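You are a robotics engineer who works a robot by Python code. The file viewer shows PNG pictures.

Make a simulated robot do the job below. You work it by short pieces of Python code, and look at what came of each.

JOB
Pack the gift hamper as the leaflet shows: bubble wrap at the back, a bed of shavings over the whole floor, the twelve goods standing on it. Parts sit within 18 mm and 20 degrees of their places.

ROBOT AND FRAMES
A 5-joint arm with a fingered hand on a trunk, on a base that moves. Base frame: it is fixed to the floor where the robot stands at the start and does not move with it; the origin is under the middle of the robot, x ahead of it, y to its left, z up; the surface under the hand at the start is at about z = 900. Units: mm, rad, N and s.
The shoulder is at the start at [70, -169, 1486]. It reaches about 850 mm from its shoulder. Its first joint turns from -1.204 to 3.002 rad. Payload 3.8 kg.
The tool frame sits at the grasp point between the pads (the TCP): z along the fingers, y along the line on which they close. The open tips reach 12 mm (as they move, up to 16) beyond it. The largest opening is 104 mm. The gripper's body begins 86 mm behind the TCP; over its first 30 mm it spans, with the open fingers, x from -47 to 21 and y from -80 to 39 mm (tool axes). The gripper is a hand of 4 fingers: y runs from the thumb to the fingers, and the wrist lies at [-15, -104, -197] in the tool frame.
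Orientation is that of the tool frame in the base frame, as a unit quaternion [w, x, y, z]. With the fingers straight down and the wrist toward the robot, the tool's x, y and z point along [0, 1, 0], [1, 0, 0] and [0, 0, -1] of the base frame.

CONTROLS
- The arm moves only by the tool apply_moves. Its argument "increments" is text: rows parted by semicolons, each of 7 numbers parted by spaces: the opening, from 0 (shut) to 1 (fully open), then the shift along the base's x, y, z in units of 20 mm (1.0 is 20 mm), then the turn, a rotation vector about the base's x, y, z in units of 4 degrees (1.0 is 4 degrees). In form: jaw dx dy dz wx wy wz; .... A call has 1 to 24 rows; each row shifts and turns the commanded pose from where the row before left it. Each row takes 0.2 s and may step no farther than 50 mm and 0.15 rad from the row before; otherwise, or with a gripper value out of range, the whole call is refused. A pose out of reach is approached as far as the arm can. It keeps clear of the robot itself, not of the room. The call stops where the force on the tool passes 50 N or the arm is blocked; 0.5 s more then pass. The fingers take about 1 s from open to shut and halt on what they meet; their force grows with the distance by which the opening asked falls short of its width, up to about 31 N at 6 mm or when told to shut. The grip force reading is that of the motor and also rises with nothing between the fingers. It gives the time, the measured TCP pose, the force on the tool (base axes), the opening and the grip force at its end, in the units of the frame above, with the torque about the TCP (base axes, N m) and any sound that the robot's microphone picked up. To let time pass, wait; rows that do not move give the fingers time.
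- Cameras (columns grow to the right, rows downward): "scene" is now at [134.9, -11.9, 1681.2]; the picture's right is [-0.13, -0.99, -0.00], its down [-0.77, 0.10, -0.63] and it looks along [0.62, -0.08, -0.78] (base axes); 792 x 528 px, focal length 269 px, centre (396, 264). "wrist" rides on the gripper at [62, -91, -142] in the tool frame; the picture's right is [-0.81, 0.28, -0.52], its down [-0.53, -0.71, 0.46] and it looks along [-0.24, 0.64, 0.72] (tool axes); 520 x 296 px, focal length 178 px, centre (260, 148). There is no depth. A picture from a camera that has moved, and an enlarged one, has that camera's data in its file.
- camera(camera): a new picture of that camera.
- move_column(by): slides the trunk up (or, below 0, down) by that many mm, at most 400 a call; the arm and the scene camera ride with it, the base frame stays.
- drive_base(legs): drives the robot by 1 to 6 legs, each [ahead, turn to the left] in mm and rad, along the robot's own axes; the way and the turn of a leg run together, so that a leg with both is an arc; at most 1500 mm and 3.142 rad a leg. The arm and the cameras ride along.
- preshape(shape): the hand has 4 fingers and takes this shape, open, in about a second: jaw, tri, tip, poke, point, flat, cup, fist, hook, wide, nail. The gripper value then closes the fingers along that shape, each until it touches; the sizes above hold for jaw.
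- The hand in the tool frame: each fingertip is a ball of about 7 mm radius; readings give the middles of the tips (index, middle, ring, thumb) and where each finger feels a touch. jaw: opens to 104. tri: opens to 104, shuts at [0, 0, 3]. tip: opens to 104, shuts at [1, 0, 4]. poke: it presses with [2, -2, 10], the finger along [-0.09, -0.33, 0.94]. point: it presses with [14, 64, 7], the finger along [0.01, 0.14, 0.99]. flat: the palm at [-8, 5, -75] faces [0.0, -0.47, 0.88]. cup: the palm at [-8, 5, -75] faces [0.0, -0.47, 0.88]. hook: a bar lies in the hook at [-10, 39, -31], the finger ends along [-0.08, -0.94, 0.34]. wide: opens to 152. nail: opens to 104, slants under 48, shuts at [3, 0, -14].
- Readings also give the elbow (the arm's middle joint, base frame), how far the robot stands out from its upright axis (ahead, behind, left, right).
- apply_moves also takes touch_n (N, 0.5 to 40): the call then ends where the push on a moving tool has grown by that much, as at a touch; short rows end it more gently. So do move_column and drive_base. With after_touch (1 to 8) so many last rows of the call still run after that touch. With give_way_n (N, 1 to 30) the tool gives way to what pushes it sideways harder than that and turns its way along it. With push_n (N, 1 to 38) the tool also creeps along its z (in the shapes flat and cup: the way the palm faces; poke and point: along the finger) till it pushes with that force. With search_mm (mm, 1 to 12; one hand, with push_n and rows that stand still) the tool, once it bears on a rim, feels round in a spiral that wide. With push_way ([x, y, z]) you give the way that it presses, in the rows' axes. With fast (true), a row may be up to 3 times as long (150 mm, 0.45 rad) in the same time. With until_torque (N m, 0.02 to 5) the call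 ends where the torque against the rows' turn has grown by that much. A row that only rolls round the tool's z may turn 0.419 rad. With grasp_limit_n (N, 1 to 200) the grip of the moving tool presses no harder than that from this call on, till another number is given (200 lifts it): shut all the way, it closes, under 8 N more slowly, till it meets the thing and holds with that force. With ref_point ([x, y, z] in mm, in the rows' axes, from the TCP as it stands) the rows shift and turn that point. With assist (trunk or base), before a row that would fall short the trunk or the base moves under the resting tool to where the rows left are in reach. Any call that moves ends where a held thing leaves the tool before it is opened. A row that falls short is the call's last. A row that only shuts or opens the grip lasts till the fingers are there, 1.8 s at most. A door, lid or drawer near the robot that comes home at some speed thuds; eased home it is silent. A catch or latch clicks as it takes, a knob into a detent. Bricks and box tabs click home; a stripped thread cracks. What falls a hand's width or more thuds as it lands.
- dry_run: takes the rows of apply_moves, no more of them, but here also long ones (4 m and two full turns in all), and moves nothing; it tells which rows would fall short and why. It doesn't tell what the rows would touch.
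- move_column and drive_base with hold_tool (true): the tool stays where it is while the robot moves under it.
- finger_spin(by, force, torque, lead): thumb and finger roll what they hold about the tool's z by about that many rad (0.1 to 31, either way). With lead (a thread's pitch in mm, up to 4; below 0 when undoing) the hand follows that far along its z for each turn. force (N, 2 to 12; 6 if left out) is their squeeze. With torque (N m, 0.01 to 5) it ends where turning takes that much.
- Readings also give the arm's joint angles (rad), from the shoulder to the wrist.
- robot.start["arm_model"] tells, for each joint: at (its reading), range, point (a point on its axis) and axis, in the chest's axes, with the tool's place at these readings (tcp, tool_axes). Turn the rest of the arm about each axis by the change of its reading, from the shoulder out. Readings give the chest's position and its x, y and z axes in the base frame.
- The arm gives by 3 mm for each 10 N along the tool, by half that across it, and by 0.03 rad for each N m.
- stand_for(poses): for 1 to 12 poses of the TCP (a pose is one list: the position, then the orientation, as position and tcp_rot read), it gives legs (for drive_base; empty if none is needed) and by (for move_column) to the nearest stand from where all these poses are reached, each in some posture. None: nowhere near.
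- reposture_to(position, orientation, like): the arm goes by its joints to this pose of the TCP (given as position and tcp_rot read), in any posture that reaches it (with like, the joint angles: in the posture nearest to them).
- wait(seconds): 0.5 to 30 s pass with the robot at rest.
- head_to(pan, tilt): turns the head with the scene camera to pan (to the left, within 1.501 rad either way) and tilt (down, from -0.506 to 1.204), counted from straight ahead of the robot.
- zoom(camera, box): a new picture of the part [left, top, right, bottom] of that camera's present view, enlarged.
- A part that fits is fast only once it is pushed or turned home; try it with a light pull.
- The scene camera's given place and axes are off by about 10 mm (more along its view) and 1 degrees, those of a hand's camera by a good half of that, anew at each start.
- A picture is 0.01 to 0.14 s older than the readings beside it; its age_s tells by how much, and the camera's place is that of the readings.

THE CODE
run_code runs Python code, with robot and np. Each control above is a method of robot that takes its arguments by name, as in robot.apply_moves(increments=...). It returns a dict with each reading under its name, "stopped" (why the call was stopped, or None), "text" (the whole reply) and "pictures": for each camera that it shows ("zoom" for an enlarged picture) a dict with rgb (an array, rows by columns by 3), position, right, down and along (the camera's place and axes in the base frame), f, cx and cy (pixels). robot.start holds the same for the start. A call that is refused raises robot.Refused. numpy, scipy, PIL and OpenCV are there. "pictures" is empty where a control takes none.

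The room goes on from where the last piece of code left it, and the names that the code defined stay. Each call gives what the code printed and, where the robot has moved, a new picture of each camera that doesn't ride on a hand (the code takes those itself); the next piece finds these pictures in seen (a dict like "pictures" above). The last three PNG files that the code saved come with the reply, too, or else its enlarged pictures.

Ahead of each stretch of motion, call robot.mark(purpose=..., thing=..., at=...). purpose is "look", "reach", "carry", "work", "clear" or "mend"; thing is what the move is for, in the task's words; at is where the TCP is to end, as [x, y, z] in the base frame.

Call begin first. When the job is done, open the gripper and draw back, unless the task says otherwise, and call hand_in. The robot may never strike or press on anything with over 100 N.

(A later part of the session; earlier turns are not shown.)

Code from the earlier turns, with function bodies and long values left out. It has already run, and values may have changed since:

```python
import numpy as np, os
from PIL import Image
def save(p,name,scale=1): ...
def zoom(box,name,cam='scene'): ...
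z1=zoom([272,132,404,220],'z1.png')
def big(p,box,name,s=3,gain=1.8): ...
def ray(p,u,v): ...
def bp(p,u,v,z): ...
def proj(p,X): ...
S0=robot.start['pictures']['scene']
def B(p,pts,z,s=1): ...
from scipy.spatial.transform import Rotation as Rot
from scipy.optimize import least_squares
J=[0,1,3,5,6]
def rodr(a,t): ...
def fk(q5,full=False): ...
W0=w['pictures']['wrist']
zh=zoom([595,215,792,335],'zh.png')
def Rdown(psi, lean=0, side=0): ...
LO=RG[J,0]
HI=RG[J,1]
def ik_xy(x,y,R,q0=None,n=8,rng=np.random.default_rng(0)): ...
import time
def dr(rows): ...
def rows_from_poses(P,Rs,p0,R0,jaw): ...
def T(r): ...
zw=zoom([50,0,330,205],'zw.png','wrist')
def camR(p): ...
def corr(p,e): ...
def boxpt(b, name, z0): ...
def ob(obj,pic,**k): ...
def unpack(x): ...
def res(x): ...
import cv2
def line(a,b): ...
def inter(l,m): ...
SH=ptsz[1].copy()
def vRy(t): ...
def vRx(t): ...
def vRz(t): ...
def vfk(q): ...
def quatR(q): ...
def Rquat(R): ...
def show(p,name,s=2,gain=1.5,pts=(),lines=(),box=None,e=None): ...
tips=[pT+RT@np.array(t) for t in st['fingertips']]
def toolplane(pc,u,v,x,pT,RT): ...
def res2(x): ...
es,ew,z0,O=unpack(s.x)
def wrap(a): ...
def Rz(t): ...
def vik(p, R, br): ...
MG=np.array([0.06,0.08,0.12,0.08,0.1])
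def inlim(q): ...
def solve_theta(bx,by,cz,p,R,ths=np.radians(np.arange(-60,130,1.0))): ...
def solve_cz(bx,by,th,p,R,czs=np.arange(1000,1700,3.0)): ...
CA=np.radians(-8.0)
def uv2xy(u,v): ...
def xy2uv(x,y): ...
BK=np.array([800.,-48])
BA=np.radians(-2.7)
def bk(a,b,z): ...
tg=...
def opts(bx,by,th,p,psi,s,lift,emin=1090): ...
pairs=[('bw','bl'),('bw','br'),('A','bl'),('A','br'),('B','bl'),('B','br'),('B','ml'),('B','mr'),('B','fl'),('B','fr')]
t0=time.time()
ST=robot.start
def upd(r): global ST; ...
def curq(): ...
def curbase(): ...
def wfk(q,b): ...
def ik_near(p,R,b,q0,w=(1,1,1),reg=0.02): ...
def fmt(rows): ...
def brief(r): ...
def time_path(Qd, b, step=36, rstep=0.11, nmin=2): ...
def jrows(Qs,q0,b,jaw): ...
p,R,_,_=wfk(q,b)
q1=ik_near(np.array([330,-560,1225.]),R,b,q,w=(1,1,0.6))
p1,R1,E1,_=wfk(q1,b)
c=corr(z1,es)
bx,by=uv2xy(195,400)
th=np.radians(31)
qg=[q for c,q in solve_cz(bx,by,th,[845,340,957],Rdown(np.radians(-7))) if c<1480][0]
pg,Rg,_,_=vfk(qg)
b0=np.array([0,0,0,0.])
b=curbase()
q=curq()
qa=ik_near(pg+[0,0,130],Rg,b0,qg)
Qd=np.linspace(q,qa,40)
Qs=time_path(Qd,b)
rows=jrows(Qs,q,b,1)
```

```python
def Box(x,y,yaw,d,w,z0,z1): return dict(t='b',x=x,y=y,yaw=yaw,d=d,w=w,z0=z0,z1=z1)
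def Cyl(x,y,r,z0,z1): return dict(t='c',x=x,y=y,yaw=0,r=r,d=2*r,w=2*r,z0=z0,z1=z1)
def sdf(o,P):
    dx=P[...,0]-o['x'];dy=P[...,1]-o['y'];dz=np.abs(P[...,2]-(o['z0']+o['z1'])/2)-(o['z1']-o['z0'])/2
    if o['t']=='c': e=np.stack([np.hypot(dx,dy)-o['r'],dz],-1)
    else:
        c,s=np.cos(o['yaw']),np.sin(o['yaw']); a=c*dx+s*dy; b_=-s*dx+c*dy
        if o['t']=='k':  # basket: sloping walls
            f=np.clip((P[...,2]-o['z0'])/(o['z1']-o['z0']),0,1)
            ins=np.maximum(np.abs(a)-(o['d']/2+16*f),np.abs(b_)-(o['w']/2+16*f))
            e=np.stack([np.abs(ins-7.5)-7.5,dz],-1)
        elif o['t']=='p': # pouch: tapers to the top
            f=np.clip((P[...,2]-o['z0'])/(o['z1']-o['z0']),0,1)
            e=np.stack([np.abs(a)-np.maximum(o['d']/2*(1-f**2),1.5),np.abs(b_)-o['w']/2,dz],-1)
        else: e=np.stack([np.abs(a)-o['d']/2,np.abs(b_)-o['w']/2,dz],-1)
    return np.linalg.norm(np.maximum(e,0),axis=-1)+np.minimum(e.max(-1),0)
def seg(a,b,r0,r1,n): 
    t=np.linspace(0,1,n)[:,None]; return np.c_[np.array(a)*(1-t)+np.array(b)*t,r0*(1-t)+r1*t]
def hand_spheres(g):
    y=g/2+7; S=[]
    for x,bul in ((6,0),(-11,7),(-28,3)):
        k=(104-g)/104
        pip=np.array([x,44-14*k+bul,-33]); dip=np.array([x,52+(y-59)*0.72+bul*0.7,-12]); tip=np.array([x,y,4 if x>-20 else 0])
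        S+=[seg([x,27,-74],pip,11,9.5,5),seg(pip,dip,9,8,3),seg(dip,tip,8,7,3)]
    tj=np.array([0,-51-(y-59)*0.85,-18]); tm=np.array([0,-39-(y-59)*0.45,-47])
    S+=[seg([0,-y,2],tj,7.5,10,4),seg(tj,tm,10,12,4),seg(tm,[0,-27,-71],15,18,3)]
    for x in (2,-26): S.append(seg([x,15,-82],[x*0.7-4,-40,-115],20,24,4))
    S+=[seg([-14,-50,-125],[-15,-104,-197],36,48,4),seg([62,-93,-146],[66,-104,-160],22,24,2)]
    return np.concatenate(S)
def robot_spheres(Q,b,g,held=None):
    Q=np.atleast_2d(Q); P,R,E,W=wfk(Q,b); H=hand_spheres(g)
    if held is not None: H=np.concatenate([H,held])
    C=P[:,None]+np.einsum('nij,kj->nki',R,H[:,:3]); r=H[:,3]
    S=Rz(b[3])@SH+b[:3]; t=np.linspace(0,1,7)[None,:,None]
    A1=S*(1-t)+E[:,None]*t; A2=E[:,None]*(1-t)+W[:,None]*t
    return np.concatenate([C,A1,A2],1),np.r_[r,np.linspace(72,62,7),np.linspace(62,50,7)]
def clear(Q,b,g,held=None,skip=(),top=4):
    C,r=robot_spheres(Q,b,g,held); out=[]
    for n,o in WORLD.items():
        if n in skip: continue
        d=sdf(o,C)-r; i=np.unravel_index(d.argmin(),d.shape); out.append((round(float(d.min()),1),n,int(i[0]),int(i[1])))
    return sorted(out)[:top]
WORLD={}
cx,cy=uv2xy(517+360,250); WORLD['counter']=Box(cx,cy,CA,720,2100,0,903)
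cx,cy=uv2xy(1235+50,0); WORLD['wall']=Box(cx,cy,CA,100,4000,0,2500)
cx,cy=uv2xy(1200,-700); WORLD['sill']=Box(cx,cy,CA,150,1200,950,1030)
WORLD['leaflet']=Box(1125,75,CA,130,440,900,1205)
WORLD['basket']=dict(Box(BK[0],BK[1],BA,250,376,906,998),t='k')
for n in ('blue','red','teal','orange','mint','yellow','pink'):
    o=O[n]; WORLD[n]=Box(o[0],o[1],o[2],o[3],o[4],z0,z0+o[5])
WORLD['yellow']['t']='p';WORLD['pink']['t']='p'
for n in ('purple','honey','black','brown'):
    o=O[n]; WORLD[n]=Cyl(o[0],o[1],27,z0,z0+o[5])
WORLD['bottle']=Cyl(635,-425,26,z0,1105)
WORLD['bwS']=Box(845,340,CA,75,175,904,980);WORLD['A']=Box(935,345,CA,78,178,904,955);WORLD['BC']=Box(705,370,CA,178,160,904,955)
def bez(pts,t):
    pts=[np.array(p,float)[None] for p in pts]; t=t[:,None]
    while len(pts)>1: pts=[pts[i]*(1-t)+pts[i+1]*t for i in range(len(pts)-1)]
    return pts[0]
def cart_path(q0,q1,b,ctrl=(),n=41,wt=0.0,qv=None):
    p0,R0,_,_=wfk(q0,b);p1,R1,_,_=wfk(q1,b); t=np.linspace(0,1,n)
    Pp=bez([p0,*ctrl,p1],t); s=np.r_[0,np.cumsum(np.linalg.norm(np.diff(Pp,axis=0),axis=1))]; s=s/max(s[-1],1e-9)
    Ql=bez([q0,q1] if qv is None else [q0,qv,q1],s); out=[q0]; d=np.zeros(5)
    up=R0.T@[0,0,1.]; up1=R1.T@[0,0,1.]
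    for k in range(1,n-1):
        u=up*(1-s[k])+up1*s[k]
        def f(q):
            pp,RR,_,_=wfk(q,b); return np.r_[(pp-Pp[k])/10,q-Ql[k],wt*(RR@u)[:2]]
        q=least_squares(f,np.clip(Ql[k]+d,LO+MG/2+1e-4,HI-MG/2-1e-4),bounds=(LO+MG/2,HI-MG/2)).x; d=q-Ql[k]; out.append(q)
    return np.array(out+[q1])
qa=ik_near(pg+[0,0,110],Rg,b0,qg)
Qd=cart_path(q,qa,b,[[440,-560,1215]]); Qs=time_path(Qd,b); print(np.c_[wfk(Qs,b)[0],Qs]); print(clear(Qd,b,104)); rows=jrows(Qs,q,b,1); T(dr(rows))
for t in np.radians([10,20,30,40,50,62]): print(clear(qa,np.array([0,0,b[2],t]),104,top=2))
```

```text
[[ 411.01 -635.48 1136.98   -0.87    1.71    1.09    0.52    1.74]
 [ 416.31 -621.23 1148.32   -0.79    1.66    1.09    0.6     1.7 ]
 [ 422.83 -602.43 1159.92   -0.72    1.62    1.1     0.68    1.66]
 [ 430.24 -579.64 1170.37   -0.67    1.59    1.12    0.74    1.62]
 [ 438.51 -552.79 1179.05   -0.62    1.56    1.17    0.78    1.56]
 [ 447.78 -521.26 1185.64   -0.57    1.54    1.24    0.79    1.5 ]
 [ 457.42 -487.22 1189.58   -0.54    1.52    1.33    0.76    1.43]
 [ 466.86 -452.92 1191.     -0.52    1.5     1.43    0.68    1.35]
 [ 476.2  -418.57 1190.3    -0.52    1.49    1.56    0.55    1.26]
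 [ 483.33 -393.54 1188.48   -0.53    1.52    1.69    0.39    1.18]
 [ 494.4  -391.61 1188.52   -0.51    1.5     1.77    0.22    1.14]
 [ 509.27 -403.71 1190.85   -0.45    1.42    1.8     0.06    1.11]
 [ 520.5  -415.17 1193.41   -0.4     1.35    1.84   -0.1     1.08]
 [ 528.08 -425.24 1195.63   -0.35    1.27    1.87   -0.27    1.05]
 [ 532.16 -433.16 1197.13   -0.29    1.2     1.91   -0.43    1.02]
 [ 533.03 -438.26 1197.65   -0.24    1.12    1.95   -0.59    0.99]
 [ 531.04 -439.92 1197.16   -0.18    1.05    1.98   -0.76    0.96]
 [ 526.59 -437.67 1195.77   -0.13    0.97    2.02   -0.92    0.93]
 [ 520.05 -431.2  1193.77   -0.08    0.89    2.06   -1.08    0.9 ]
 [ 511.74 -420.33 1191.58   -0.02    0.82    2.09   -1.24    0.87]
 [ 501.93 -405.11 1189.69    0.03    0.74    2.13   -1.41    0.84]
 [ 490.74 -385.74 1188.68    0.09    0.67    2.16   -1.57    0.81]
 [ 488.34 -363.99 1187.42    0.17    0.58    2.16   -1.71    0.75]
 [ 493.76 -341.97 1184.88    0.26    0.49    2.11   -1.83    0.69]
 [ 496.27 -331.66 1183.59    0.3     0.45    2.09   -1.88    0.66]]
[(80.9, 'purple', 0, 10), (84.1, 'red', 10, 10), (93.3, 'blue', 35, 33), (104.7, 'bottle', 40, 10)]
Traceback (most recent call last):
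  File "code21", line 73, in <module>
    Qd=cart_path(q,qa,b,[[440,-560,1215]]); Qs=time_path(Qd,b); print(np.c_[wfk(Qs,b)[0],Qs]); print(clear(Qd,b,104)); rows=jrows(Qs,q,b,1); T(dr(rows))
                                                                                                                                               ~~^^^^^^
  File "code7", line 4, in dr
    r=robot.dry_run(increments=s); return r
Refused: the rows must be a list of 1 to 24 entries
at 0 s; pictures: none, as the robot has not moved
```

```python
def opt_path(q0,q1,b,g,held=None,skip=(),margin=40,wt=0.0,up0=0,up1=0,n=25,nc=3,init=None,zmin=None):
    t=np.linspace(0,1,n); obs=[o for k,o in WORLD.items() if k not in skip]
    p0,R0,_,_=wfk(q0,b);p1,R1,_,_=wfk(q1,b); u0=R0.T@[0,0,1.];u1=R1.T@[0,0,1.]; U=u0[None]*(1-t[:,None])+u1[None]*t[:,None]
    gg=np.max(g)
    def dist(Q):
        C,r=robot_spheres(Q,b,gg,held); return np.stack([(sdf(o,C)-r).min(1) for o in obs],1)
    d0=dist(q0)[0];d1=dist(q1)[0]
    ramp=np.minimum(d0[None]+t[:,None]*160,d1[None]+(1-t[:,None])*160); need=np.minimum(margin,ramp-1)
    def mk(x): return bez([q0,*x.reshape(nc,5),q1],t)
    def f(x):
        Q=mk(x); P,R,E,W=wfk(Q,b); dP=np.diff(P,axis=0)
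        r=[dP.ravel()/40,np.diff(Q,axis=0).ravel()*6,np.diff(P,2,axis=0).ravel()/15,np.maximum(need-dist(Q),0).ravel()/4,
           np.maximum(LO+MG*0.6-Q,0).ravel()*60,np.maximum(Q-HI+MG*0.6,0).ravel()*60,wt*np.einsum('nij,nj->ni',R,U)[:,:2].ravel()]
        if up0: r.append(up0*dP[:2,:2].ravel()/10)
        if up1: r.append(up1*dP[-2:,:2].ravel()/10)
        if zmin is not None: r.append(np.maximum(np.minimum(zmin,np.minimum(p0[2]+t*500,p1[2]+(1-t)*500))-P[:,2],0)/8)
        return np.concatenate(r)
    x0=np.linspace(q0,q1,nc+2)[1:-1].ravel() if init is None else np.ravel(init)
    s=least_squares(f,x0,max_nfev=60)
    return bez([q0,*s.x.reshape(nc,5),q1],np.linspace(0,1,81))
t0=time.time();Qd=opt_path(q,qa,b,104,margin=80); print(time.time()-t0)
Qs=time_path(Qd,b); print(np.c_[wfk(Qs,b)[0],Qs]); print(clear(Qd,b,104)); rows=jrows(Qs,q,b,1); T(dr(rows))
for t in np.radians([10,20,30,40,50,62]): print(clear(qa,np.array([0,0,b[2],t]),104,top=2))
```

```text
4.138823986053467
[[ 416.96 -640.19 1129.46   -0.87    1.72    1.14    0.39    1.73]
 [ 431.52 -634.57 1128.68   -0.79    1.65    1.23    0.24    1.66]
 [ 446.71 -625.87 1129.67   -0.7     1.58    1.33    0.07    1.57]
 [ 459.87 -615.76 1132.5    -0.62    1.52    1.43   -0.09    1.46]
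 [ 469.75 -605.49 1136.81   -0.55    1.45    1.52   -0.26    1.34]
 [ 476.09 -595.32 1142.15   -0.48    1.38    1.6    -0.42    1.23]
 [ 479.34 -584.56 1148.08   -0.41    1.31    1.68   -0.59    1.12]
 [ 480.2  -572.14 1154.12   -0.34    1.24    1.76   -0.75    1.03]
 [ 479.39 -557.01 1159.84   -0.26    1.16    1.82   -0.92    0.95]
 [ 477.68 -538.15 1164.96   -0.18    1.07    1.89   -1.08    0.88]
 [ 475.9  -514.53 1169.38   -0.1     0.98    1.95   -1.25    0.83]
 [ 474.99 -484.91 1173.21   -0.02    0.88    2.     -1.41    0.78]
 [ 475.99 -450.27 1176.55    0.07    0.77    2.05   -1.57    0.74]
 [ 479.19 -415.53 1179.35    0.15    0.67    2.08   -1.69    0.71]
 [ 484.54 -381.01 1181.71    0.22    0.58    2.09   -1.79    0.68]
 [ 492.1  -346.87 1183.3     0.28    0.49    2.09   -1.86    0.66]
 [ 496.27 -331.66 1183.59    0.3     0.45    2.09   -1.88    0.66]]
[(79.6, 'red', 54, 33), (79.9, 'purple', 4, 10), (97.1, 'blue', 80, 10), (101.9, 'bottle', 76, 10)]
every row is in reach
[(125.7, 'blue', 0, 32), (133.6, 'bottle', 0, 32)]
[(176.0, 'basket', 0, 10), (206.5, 'blue', 0, 32)]
[(176.0, 'basket', 0, 10), (227.9, 'blue', 0, 64)]
[(176.0, 'basket', 0, 10), (254.7, 'blue', 0, 64)]
[(177.6, 'basket', 0, 10), (246.8, 'BC', 0, 10)]
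[(205.3, 'basket', 0, 32), (220.7, 'BC', 0, 10)]
at 0 s; pictures: scene
```

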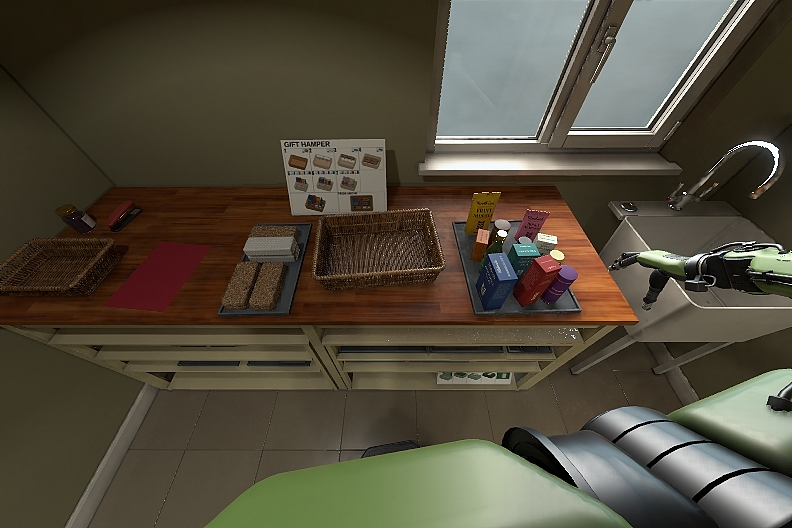

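```python
def mark(purpose,thing,at): robot.mark(purpose=purpose,thing=thing,at=[float(round(x,1)) for x in at])
mark('reach','bubble wrap',wfk(qa,b)[0])
r=upd(robot.apply_moves(increments=fmt(rows))); brief(r); print(r['text'])
print('want',wfk(qa,b)[0],qa,'fk',wfk(curq(),curbase())[0])
LOG=[]
def snap(cam,tag):
    p=robot.camera(camera=cam)['pictures'][cam]; LOG.append(dict(tag=tag,cam=cam,p=p,st=ST)); return p
S1=snap('scene','S1'); W1=snap('wrist','W1'); show(W1,'w.png',3,1.2)
```

```text
{'stopped': None, 'time_s': 4.0, 'position': [496.0, -332.4, 1182.6], 'tcp_rot': [0.023, 0.904, 0.428, -0.013], 'force': [0.5, 0.4, 0.7], 'finger_gap': 103.5, 'finger_force': 0.1, 'joint angles': [0.297, 0.449, 0.0, 2.091, 0.0, -1.876, 0.653], 'robot x, y, heading': [1.2, -0.9, -0.002], 'chest position': [-0.3, 0.0, 1486.4]}
   joints allow a turn about the tool's z of : [0.0, 0.0]
time_s: 4.0
position: [496.0, -332.4, 1182.6]
tcp_rot: [0.023, 0.904, 0.428, -0.013]
force: [0.5, 0.4, 0.7]
torque: [-0.02, -0.01, -0.02]
finger_gap: 103.5
finger_force: 0.1
shape: jaw
fingertips: [[6.1, 57.0, 3.1], [-10.8, 59.5, 4.6], [-28.4, 58.5, -0.6], [0.1, -58.9, 2.1]]
joint angles: [0.297, 0.449, 0.0, 2.091, 0.0, -1.876, 0.653]
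elbow: [191.9, -318.6, 1203.0]
joints allow a turn about the tool's z of: [0.0, 0.0]
trunk travel left (down, up): [-938.0, 2.0]
robot x, y, heading: [1.2, -0.9, -0.002]
stands out: [556.0, 272.0, 309.0, 404.0]
chest position: [-0.3, 0.0, 1486.4]
chest axes: [[1.0, 0.0, 0.0002], [0.0, 1.0, 0.0005], [-0.0002, -0.0005, 1.0]]
head pan, tilt: [-0.134, 0.89]
want [ 496.27 -331.66 1183.59] [ 0.3   0.45  2.09 -1.88  0.66] fk [ 495.72 -331.66 1183.75]
at 4 s; pictures: scene, w.png
```

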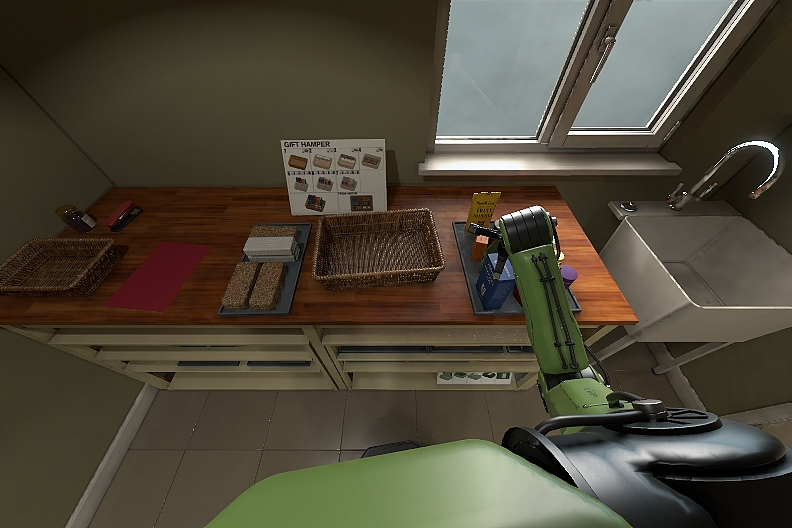

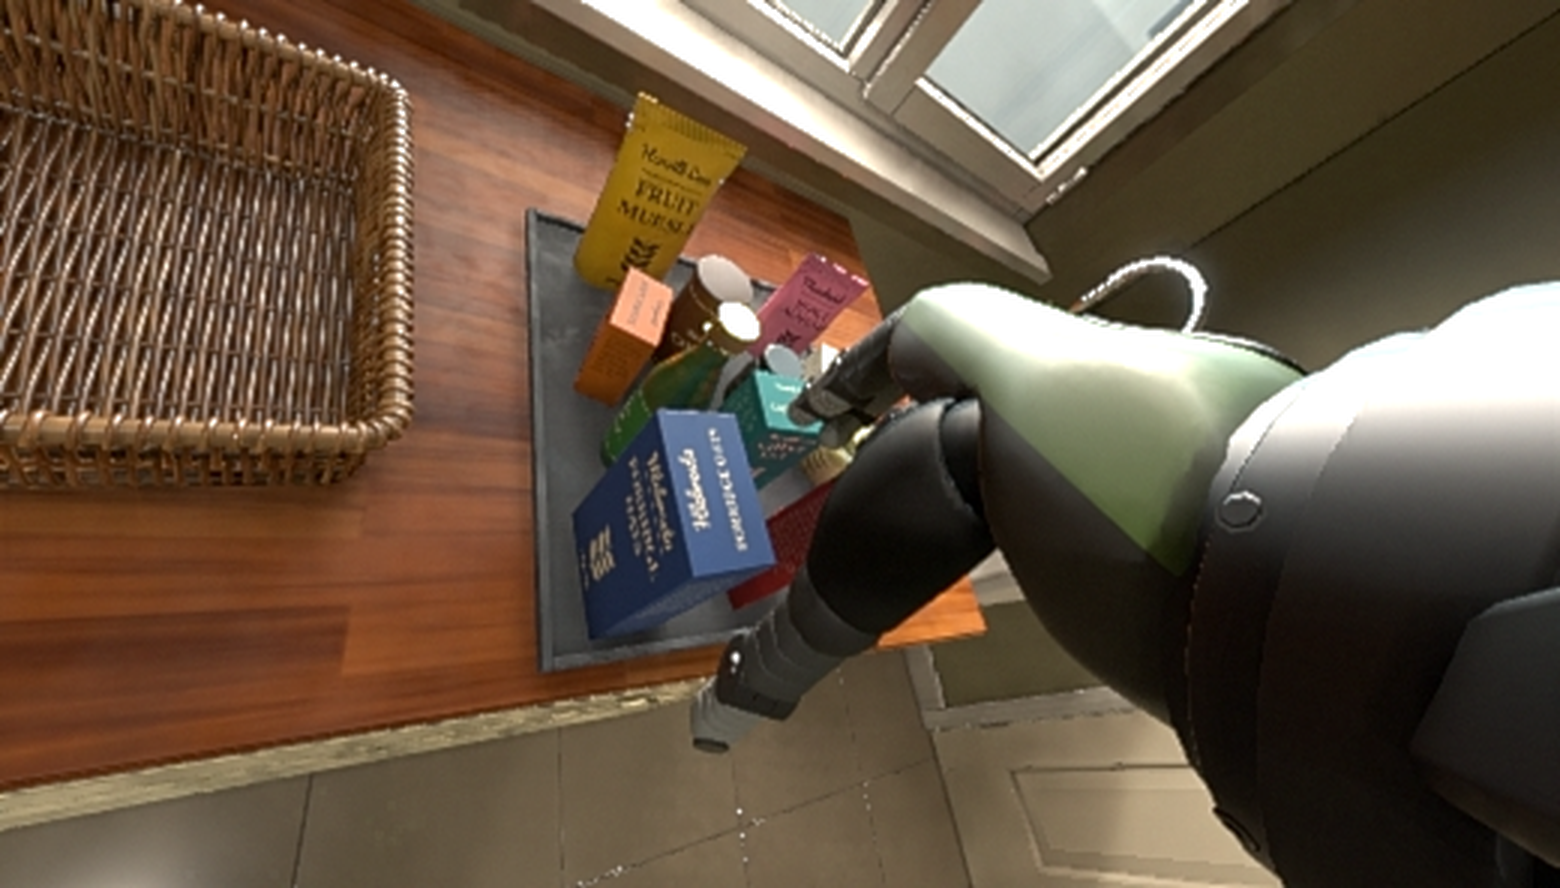

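```python
SZ={'scene':(792,528),'wrist':(520,296)}
def hires(cam,tag,k=3,box=None):
    w,h=SZ[cam]; tw,thh=w/k,h/k
    x0,y0,x1,y1=box or (0,0,w,h)
    nx=int(np.ceil((x1-x0)/tw-1e-6));ny=int(np.ceil((y1-y0)/thh-1e-6))
    x0=min(x0,w-nx*tw);y0=min(y0,h-ny*thh)
    img=np.zeros((ny*h,nx*w,3),np.uint8); first=None
    for j in range(ny):
        for i in range(nx):
            p=robot.zoom(camera=cam,box=[x0+i*tw,y0+j*thh,x0+(i+1)*tw,y0+(j+1)*thh])['pictures']['zoom']
            if first is None: first=dict(p)
            assert abs(p['cx']+i*w-first['cx'])<1.5 and abs(p['cy']+j*h-first['cy'])<1.5 and abs(p['f']-first['f'])<1,(p['cx'],p['cy'],p['f'],first['cx'],first['cy'],first['f'])
            img[j*h:(j+1)*h,i*w:(i+1)*w]=p['rgb']
    first['rgb']=img; first['cam']=cam; first['st']=ST; HI_[tag]=first; return first
HI_={}
t0=time.time()
HS1=hires('scene','HS1',3); print(time.time()-t0,HS1['f'],HS1['cx'],HS1['cy'])
HW1=hires('wrist','HW1',4); print(time.time()-t0,HW1['f'],HW1['cx'],HW1['cy'])
zf=zoom([440,195,572,283],'zf.png')
def curtips(st=None):
    st=st or ST; p=np.array(st['position']);R=quatR(st['tcp_rot']); return [p+R@np.array(t) for t in st['fingertips']]
show(zf,'zf.png',1.8,1.6,pts=curtips(),e=es); zf['st']=ST
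show(HW1,'w.png',0.75,1.2)
```

```text
9.437522888183594 806.2 1188.0 792.0
20.218366384506226 713.0 1040.0 592.0
zf.png (528, 792, 3) {'position': array([ 134.5,  -12.2, 1681.3]), 'right': array([-0.13, -0.99, -0.  ]), 'down': array([-0.77,  0.1 , -0.63]), 'along': array([ 0.62, -0.08, -0.78]), 'f': 1612.3, 'cx': -264.0, 'cy': 414.0, 'age_s': 0.034}
at 4 s; pictures: zf.png, w.png
```

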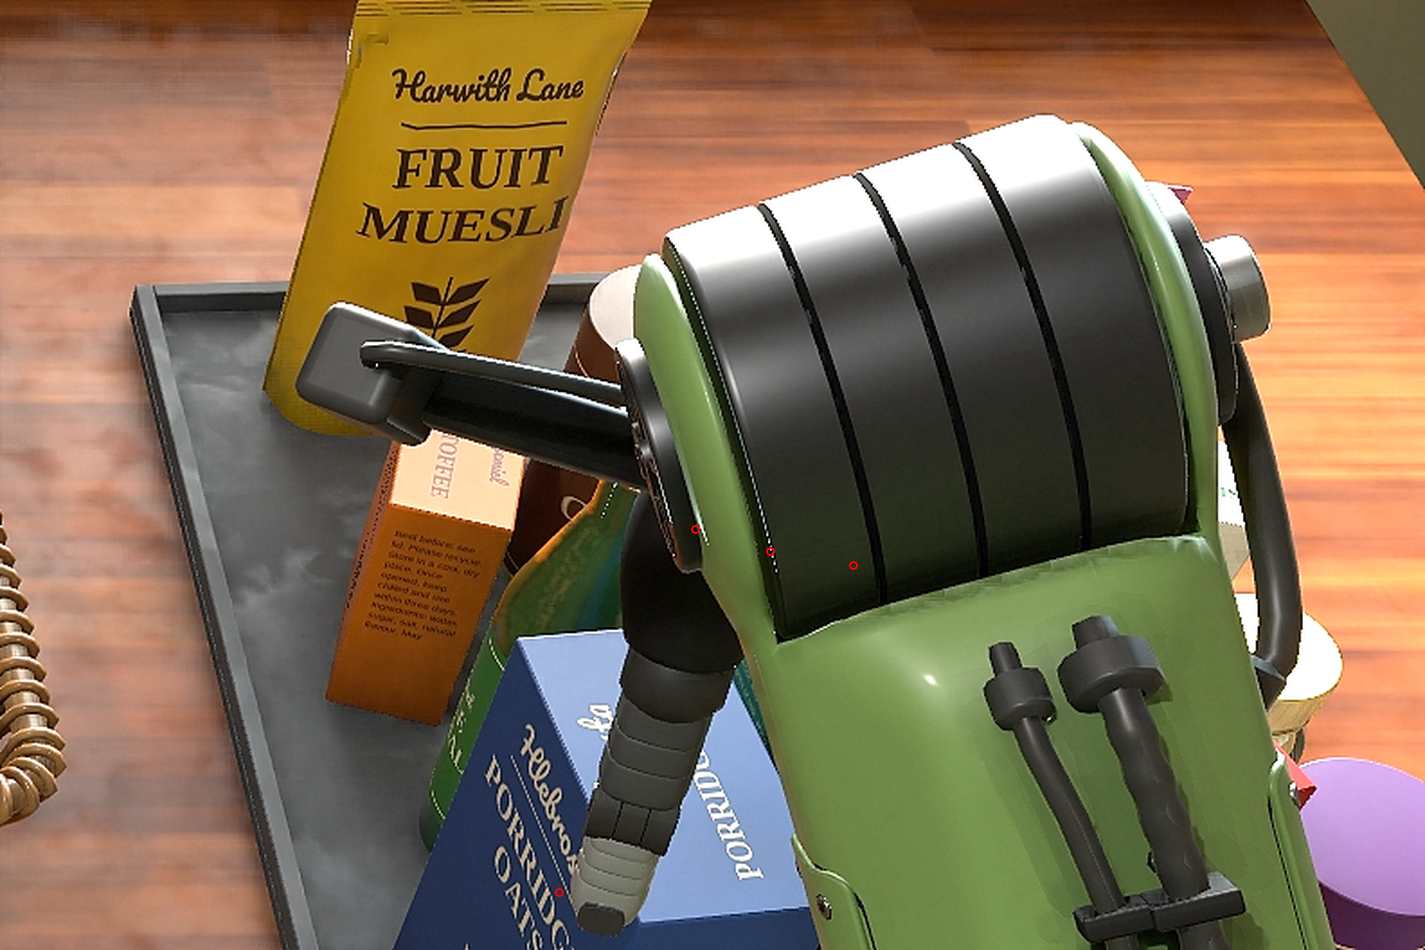

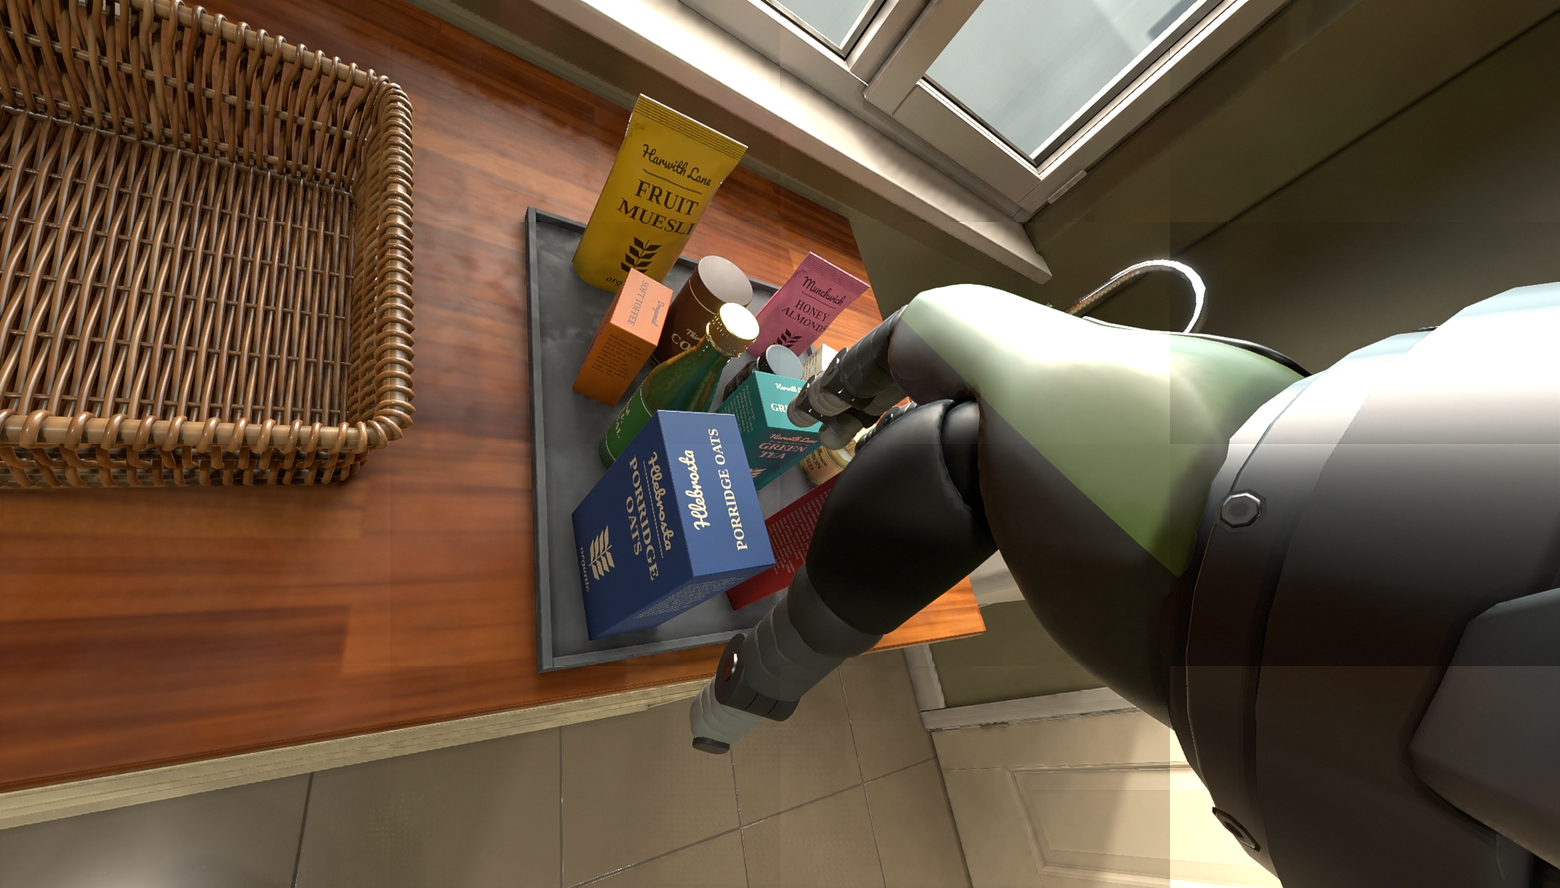

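```python
def basepose(): return np.array(ST['robot x, y, heading'],float)
def sim_legs(s,legs,n=12):
    out=[np.array(s,float)]
    for d,a in legs:
        x,y,t=out[-1]
        for f in np.linspace(0,1,n+1)[1:]:
            aa=a*f; ch=d*f*np.sinc(aa/2/np.pi); out.append(np.array([x+ch*np.cos(t+aa/2),y+ch*np.sin(t+aa/2),t+aa]))
    return np.array(out)
goal=np.array([bx,by,th]); s0=basepose()
sol=least_squares(lambda v: sim_legs(s0,[[0,v[0]],[v[1],0],[130,th-s0[2]-v[0]]])[-1][:2]-goal[:2],[1,300]).x
legs=[[0,sol[0]],[sol[1],0],[130,th-s0[2]-sol[0]]]; print(legs)
path=sim_legs(s0,legs); print(min(clear(curq(),np.array([x,y,1486,t]),104,top=1)[0] for x,y,t in path), max(xy2uv(x,y)[0] for x,y,t in path))
mark('look','bubble wrap and hamper',ST['position'])
r=upd(robot.head_to(pan=-0.72,tilt=0.95))
HS2=hires('scene','HS2',3)
mark('reach','bubble wrap',wfk(curq(),np.array([bx,by,1486,th]))[0])
r=upd(robot.drive_base(legs=[[0,float(sol[0])]])); brief(r)
HS3=hires('scene','HS3',3); HW3=hires('wrist','HW3',4); show(HW3,'w.png',0.75,1.2)
```

```text
[[0, np.float64(1.0563332914112524)], [np.float64(319.5131868661838), 0], [130, np.float64(-0.5132812232930103)]]
(97.0, 'blue', 0, 10) 195.00000000000009
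{'stopped': None, 'time_s': 8.7, 'position': [529.9, 275.0, 1182.5], 'tcp_rot': [0.026, 0.559, 0.829, 0.0], 'force': [-0.3, 0.2, -0.3], 'finger_gap': 103.5, 'finger_force': 0.1, 'joint angles': [0.297, 0.449, 0.0, 2.091, 0.0, -1.876, 0.653], 'robot x, y, heading': [-1.4, 1.2, 1.066], 'chest position': [0.3, 0.2, 1486.4]}
at 9 s; pictures: scene, w.png
```

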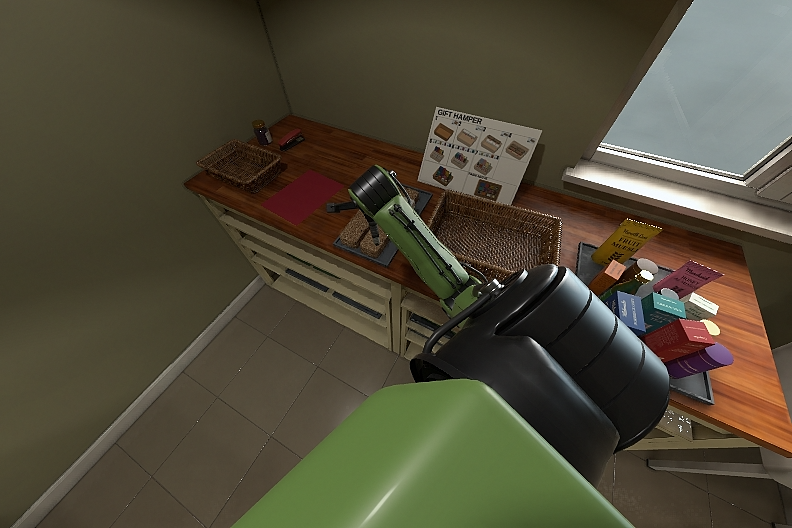

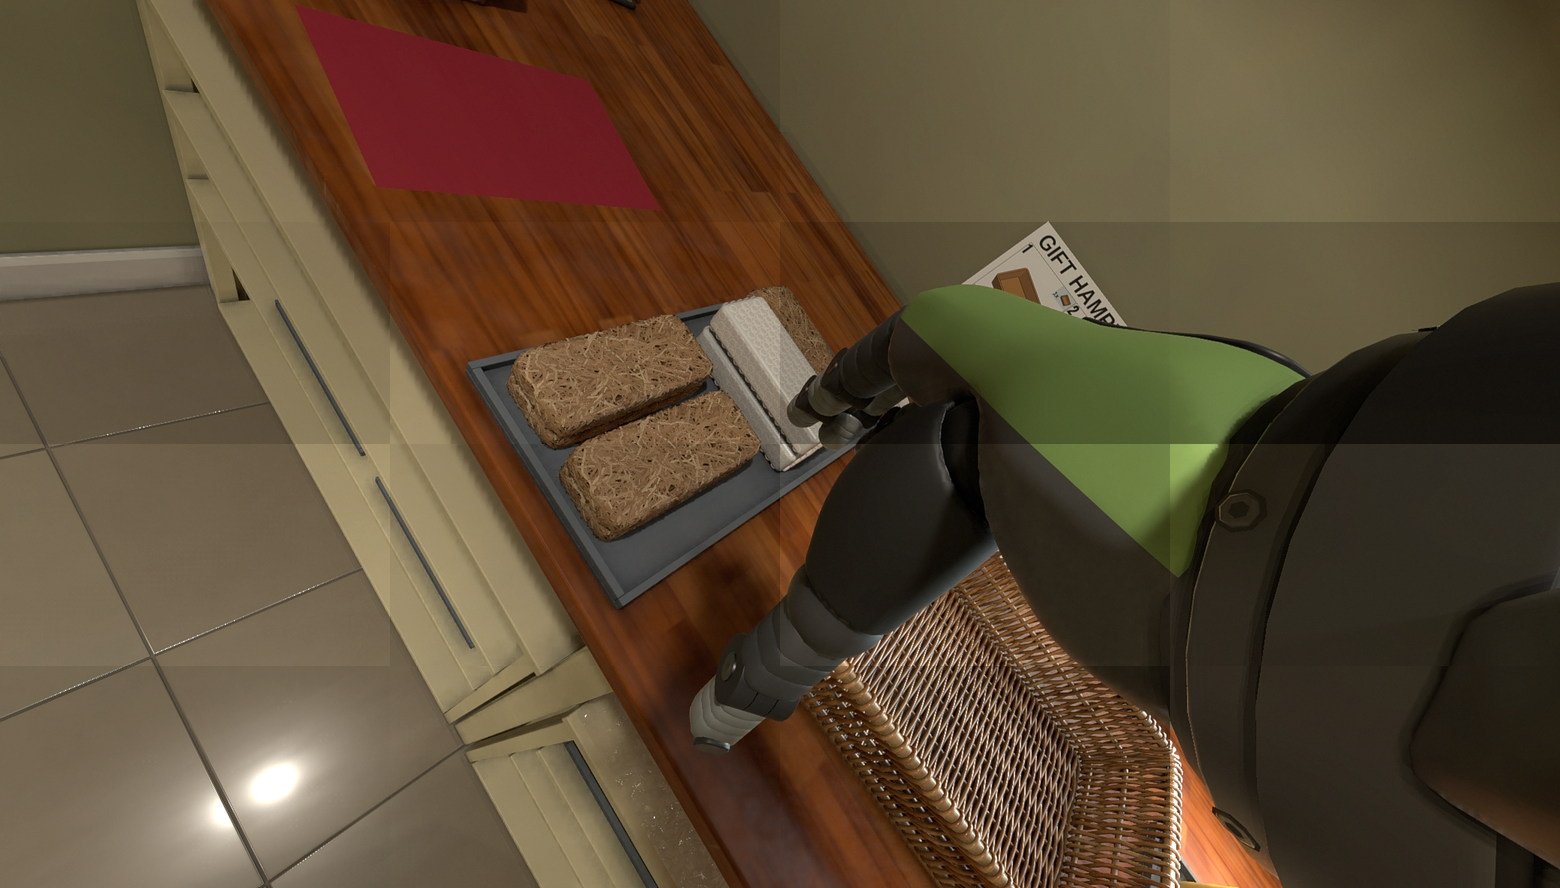

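```python
sift=cv2.SIFT_create(nfeatures=12000,contrastThreshold=0.02)
FE={}
def feats(tag):
    if tag not in FE:
        p=HI_[tag]; g=cv2.cvtColor(p['rgb'],cv2.COLOR_RGB2GRAY); g=cv2.createCLAHE(2.0,(8,8)).apply(g)
        k,d=sift.detectAndCompute(g,None); d=np.sqrt(d/(d.sum(1,keepdims=True)+1e-7)).astype(np.float32)
        FE[tag]=(np.array([x.pt for x in k])+0.5,d)
    return FE[tag]
def rays(p,uv):
    R=camR(p); d=np.c_[(uv[:,0]-p['cx'])/p['f'],(uv[:,1]-p['cy'])/p['f'],np.ones(len(uv))]@R.T
    return np.array(p['position'],float),d/np.linalg.norm(d,axis=1,keepdims=True)
CE={'scene':es*0,'wrist':ew*0}
def cc(tag):
    p=HI_[tag] if isinstance(tag,str) else tag
    return corr(p,CE[p.get('cam','scene' if p['rgb'].shape[1]%792==0 else 'wrist')])
def tri2(o1,d1,o2,d2):
    w=o1-o2;b_=(d1*d2).sum(1);d=d1@w;e=d2@w;den=np.maximum(1-b_*b_,1e-12)
    t1=(b_*e-d)/den;t2=(e-b_*d)/den; return o1+d1*t1[:,None],o2+d2*t2[:,None],t1,t2
def rect(tag,z,ext=(450,1300,-950,900),res=1.0):
    p=cc(tag); xs=np.arange(ext[1],ext[0],-res); ys=np.arange(ext[3],ext[2],-res)
    X,Y=np.meshgrid(xs,ys,indexing='ij'); Pw=np.stack([X,Y,0*X+z],-1); uv=proj(p,Pw)-0.5
    uv[((Pw-p['position'])@p['along'])<50]=-10
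    return cv2.remap(p['rgb'],uv[...,0].astype(np.float32),uv[...,1].astype(np.float32),cv2.INTER_LINEAR)
def match(t1,t2,ratio=0.75,tol=30):
    (u1,f1),(u2,f2)=feats(t1),feats(t2)
    m=cv2.BFMatcher().knnMatch(f1,f2,k=2); ii=np.array([(a.queryIdx,a.trainIdx) for a,b in m if a.distance<ratio*b.distance]).reshape(-1,2)
    a,b_=u1[ii[:,0]],u2[ii[:,1]]; X1,X2,s1,s2=tri2(*rays(cc(t1),a),*rays(cc(t2),b_)); X=(X1+X2)/2
    k=(np.linalg.norm(X1-X2,axis=1)<tol)&(s1>150)&(s2>150)&(X[:,0]>400)&(X[:,0]<1600)&(X[:,2]>600)&(X[:,2]<1500)
    return a[k],b_[k],X[k]
zw['cam']='wrist';HI_['zw']=zw; W0['cam']='wrist'
MT={}
import itertools
for t1,t2 in itertools.combinations(['HS1','HS2','HS3','HW1','HW3','zw'],2):
    if (t1,t2)==('HS1','HS2'): continue
    MT[t1,t2]=match(t1,t2); print(t1,t2,len(MT[t1,t2][0]))
```

```text
HS1 HS3 519
HS1 HW1 67
HS1 HW3 195
HS1 zw 13
HS2 HS3 234
HS2 HW1 55
HS2 HW3 98
HS2 zw 14
HS3 HW1 60
HS3 HW3 115
HS3 zw 7
HW1 HW3 0
HW1 zw 22
HW3 zw 0
at 9 s; pictures: none, as the robot has not moved
```

```python
zh['cam']='scene';zf['cam']='scene'
FIX=[(zh,tips[0],np.array((113,427))/1.8,2),(zh,tips[3],np.array((368,703))/1.8,2),(zf,curtips(zf['st'])[3],np.array((607,893))/1.8,3),
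(W0,tips[0],np.array((803,409))/3,1),(W0,tips[1],np.array((836,431))/3,1),(W0,tips[3],np.array((715,728))/3,1.5)]
def calib(MT,use_fix=True,verbose=True):
    tags=sorted({t for k in MT for t in k}); 
    def cams(x):
        E={'scene':x[:6],'wrist':x[6:12]}
        return E,{t:corr(HI_[t],E[HI_[t]['cam']]+x[12+6*i:18+6*i]) for i,t in enumerate(tags)}
    def epi(C,k,v):
        X1,X2,s1,s2=tri2(*rays(C[k[0]],v[0]),*rays(C[k[1]],v[1])); n=np.cross(X1-C[k[0]]['position'],X2-C[k[1]]['position']); n/=np.linalg.norm(n,axis=1,keepdims=True)+1e-12
        return ((X1-X2)*n).sum(1)/np.hypot(s1/C[k[0]]['f'],s2/C[k[1]]['f'])
    def f(x):
        E,C=cams(x); r=[]
        for k,v in MT.items():
            if len(v[0])<5: continue
            e=epi(C,k,v); r.append(np.sign(e)*np.sqrt(np.log1p((e/sig)**2))*min(1,np.sqrt(80/len(e))))
        r+=[x[:3]/0.012,x[3:6]/8,x[6:9]/0.007,x[9:12]/4,x[12:]/np.tile([0.0007]*3+[0.4]*3,len(tags))]
        if use_fix:
            for p,X,uv,sg in FIX: r.append((proj(corr(p,E[p['cam']]),X)-uv)/sg)
        return np.concatenate(r)
    x=np.r_[CE['scene'],CE['wrist'],np.zeros(6*len(tags))]
    xs=np.tile([0.001]*3+[1]*3,len(tags)+2)
    for sig in (6,2,0.7):
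        s=least_squares(f,x,x_scale=xs,max_nfev=25); x=s.x
    E,C=cams(x)
    sd=np.sqrt(np.diag(np.linalg.inv(s.jac.T@s.jac)))
    if verbose:
        for c,i in (('scene',0),('wrist',6)): print(c,np.degrees(x[i:i+3]),x[i+3:i+6],'sd',np.degrees(sd[i:i+3]),sd[i+3:i+6])
        print({k:(int((np.abs(epi(C,k,v))<1.5).sum()),len(v[0])) for k,v in MT.items() if len(v[0])>=5})
        for p,X,uv,sg in FIX: print((proj(corr(p,E[p['cam']]),X)-uv).round(1),end=' ')
        print()
    return E,C
E,C=calib(MT,False); E,C=calib(MT,True); CE.update(E)
for k in [('HS1','HW3'),('HS1','HW1'),('HS3','HW3')]:
    v=MT[k]; X1,X2,_,_=tri2(*rays(C[k[0]],v[0]),*rays(C[k[1]],v[1])); ok=np.linalg.norm(X1-X2,axis=1)<1.5; z=X1[ok,2]; print(k,np.sort(z[(z>880)&(z<925)]).round(1))
```

```text
scene [-0.12  0.39  0.73] [ -0.13   8.77 -14.45] sd [0.06 0.06 0.06] [0.72 2.38 2.84]
wrist [-0.36  0.44 -0.04] [-1.52  3.79 -2.56] sd [0.08 0.07 0.06] [1.99 1.95 2.54]
{('HS1', 'HS3'): (500, 519), ('HS1', 'HW1'): (64, 67), ('HS1', 'HW3'): (179, 195), ('HS1', 'zw'): (11, 13), ('HS2', 'HS3'): (214, 234), ('HS2', 'HW1'): (51, 55), ('HS2', 'HW3'): (82, 98), ('HS2', 'zw'): (11, 14), ('HS3', 'HW1'): (55, 60), ('HS3', 'HW3'): (109, 115), ('HS3', 'zw'): (4, 7), ('HW1', 'zw'): (11, 22)}
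[9.7 1.1] [ 6.4 -0.6] [ 1.7 -3.7] [1.4 0.2] [ 0.9 -0.4] [ 3.  -4.6] 
scene [-0.13  0.48  0.81] [ -0.01   7.07 -16.25] sd [0.06 0.05 0.05] [0.66 0.89 0.94]
wrist [-0.42  0.49  0.02] [ 0.08  2.57 -1.88] sd [0.07 0.07 0.05] [0.58 0.63 1.29]
{('HS1', 'HS3'): (500, 519), ('HS1', 'HW1'): (64, 67), ('HS1', 'HW3'): (179, 195), ('HS1', 'zw'): (11, 13), ('HS2', 'HS3'): (214, 234), ('HS2', 'HW1'): (51, 55), ('HS2', 'HW3'): (82, 98), ('HS2', 'zw'): (11, 14), ('HS3', 'HW1'): (55, 60), ('HS3', 'HW3'): (109, 115), ('HS3', 'zw'): (4, 7), ('HW1', 'zw'): (11, 22)}
[4.4 2.2] [ 0.3 -0.2] [-3.2 -0.7] [-0.1  1. ] [-0.5  0.3] [ 0.9 -2.8] 
('HS1', 'HW3') [886.9 888.4 889.5 890.  890.7 891.4 892.  892.4 892.4 894.2 894.3 894.4 894.5 894.6 894.6 894.7 894.8 894.9 895.1 895.2 895.3 895.3 895.7 895.7 895.9 895.9 896.  896.
 896.1 896.1 896.1 896.1 896.1 896.1 896.2 896.2 896.2 896.3 896.5 896.5 896.5 896.6 896.7 896.7 896.7 896.9 896.9 896.9 897.1 897.1 897.1 897.2 897.2 897.2 897.2 897.3
 897.4 897.4 897.4 897.5 897.6 897.7 897.7 897.7 897.9 898.  898.  898.1 898.1 898.2 898.2 898.3 898.4 898.5 898.6 898.8 898.9 899.1 899.1 899.3 899.6 899.8 900.2 900.4
 900.4 900.9 901.  901.2 901.4 901.5 901.8 902.6 902.8 903.  903.  903.1 904.6 912.3 913.2 914.5 917. ]
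('HS1', 'HW1') [885.8 889.8 892.7 893.3 893.7 893.7 894.3 894.5 894.7 895.  895.  895.4 896.3 896.4 896.4 897.  897.2 897.4 897.5 897.9 898.2 898.6 899.  900.6 900.9 901.5 902.8 903.
 903.7 905.  905.  905.3 905.6 906.7 906.7 908.7 908.8 909.6 910.2 912.8 914.  915.9]
('HS3', 'HW3') [887.6 888.2 889.9 891.2 894.2 895.3 895.4 895.4 896.  896.  896.9 896.9 897.1 897.1 897.3 897.3 897.3 897.5 897.6 897.7 897.7 897.9 897.9 897.9 898.  898.  898.  898.5
 898.7 898.8 899.2 899.4 899.7 899.9 899.9 900.1 900.4 900.4 902.5 904.9 913.1 913.7 914.9 915.8]
at 9 s; pictures: none, as the robot has not moved
```

```python
es=CE['scene'];ew=CE['wrist']
c=corr(S0,es); pts=np.array([bp(c,u/2,v/2,899) for u,v in [(1276,645),(1112,373),(230,375),(0,645),(600,644)]]); print(pts)
a=np.arctan2(pts[3,0]-pts[0,0],pts[3,1]-pts[0,1]); print(np.degrees(a),[xy2uv(*p[:2]) for p in pts]); print('foot',[xy2uv(*bp(c,u/2,v/2,0)[:2]) for u,v in [(340,780),(1040,780)]])
im=rect('HS1',899,(380,1150,-900,700)); Image.fromarray(np.clip(im*1.7,0,255).astype(np.uint8)).save('r.png')
```

```text
[[ 393.46 -833.93  899.  ]
 [1113.44 -953.14  899.  ]
 [1439.12 1192.54  899.  ]
 [ 704.39 1196.61  899.  ]
 [ 559.44  238.41  899.  ]]
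8.705956061687585 [array([ 505.69, -771.05]), array([1235.26, -788.91]), array([1259.15, 1381.22]), array([ 531., 1283.]), array([520.82, 313.95])]
foot [array([ 548.55, 1334.11]), array([ 524.66, -718.9 ])]
at 9 s; pictures: r.png
```

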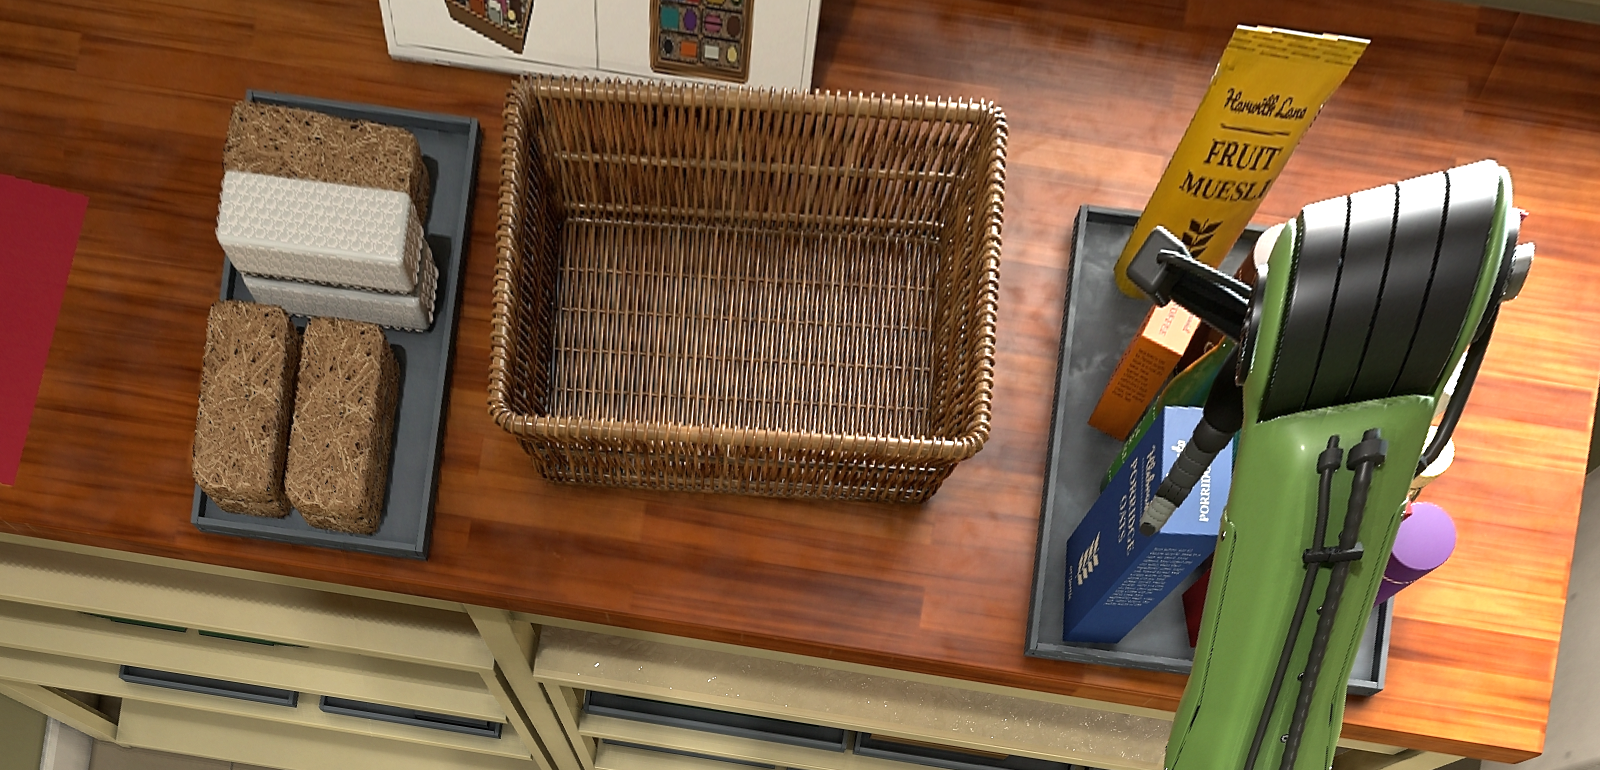

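```python
CA=np.radians(-8.7)
def basepose(): b=curbase(); return np.array([b[0],b[1],b[3]])
s0=basepose(); print(s0)
goal=np.r_[uv2xy(193,400),np.radians(30.5)]
sol=least_squares(lambda v: sim_legs(s0,[[v[0],0],[v[1],goal[2]-s0[2]]])[-1][:2]-goal[:2],[300,130]).x
legs=[[float(sol[0]),0],[float(sol[1]),float(goal[2]-s0[2])]]; print(legs,goal)
path=sim_legs(s0,legs); print(min(clear(curq(),np.array([x,y,1486,t]),104,top=1)[0] for x,y,t in path), max(xy2uv(x,y)[0] for x,y,t in path))
mark('reach','bubble wrap',wfk(curq(),np.array([goal[0],goal[1],1486,goal[2]]))[0])
r=upd(robot.drive_base(legs=legs)); brief(r); print(basepose(),xy2uv(*basepose()[:2]))
HS4=hires('scene','HS4',3); HW4=hires('wrist','HW4',4); show(HW4,'w.png',0.75,1.2)
```

```text
[0.3  0.2  1.07]
[[280.2480380338542, 0], [169.35693040955357, -0.5376955899970062]] [251.28 366.2    0.53]
(157.9, 'basket', 0, 64) 193.0
{'stopped': None, 'time_s': 12.3, 'position': [844.3, 333.3, 1183.6], 'tcp_rot': [0.028, 0.758, 0.651, -0.005], 'force': [-0.4, 0.9, 1.3], 'finger_gap': 103.5, 'finger_force': 0.0, 'joint angles': [0.295, 0.449, 0.0, 2.094, 0.0, -1.874, 0.654], 'robot x, y, heading': [251.2, 367.2, 0.534], 'chest position': [249.7, 365.1, 1486.2]}
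[249.7  365.1    0.53] [191.6  398.67]
at 12 s; pictures: scene, w.png
```

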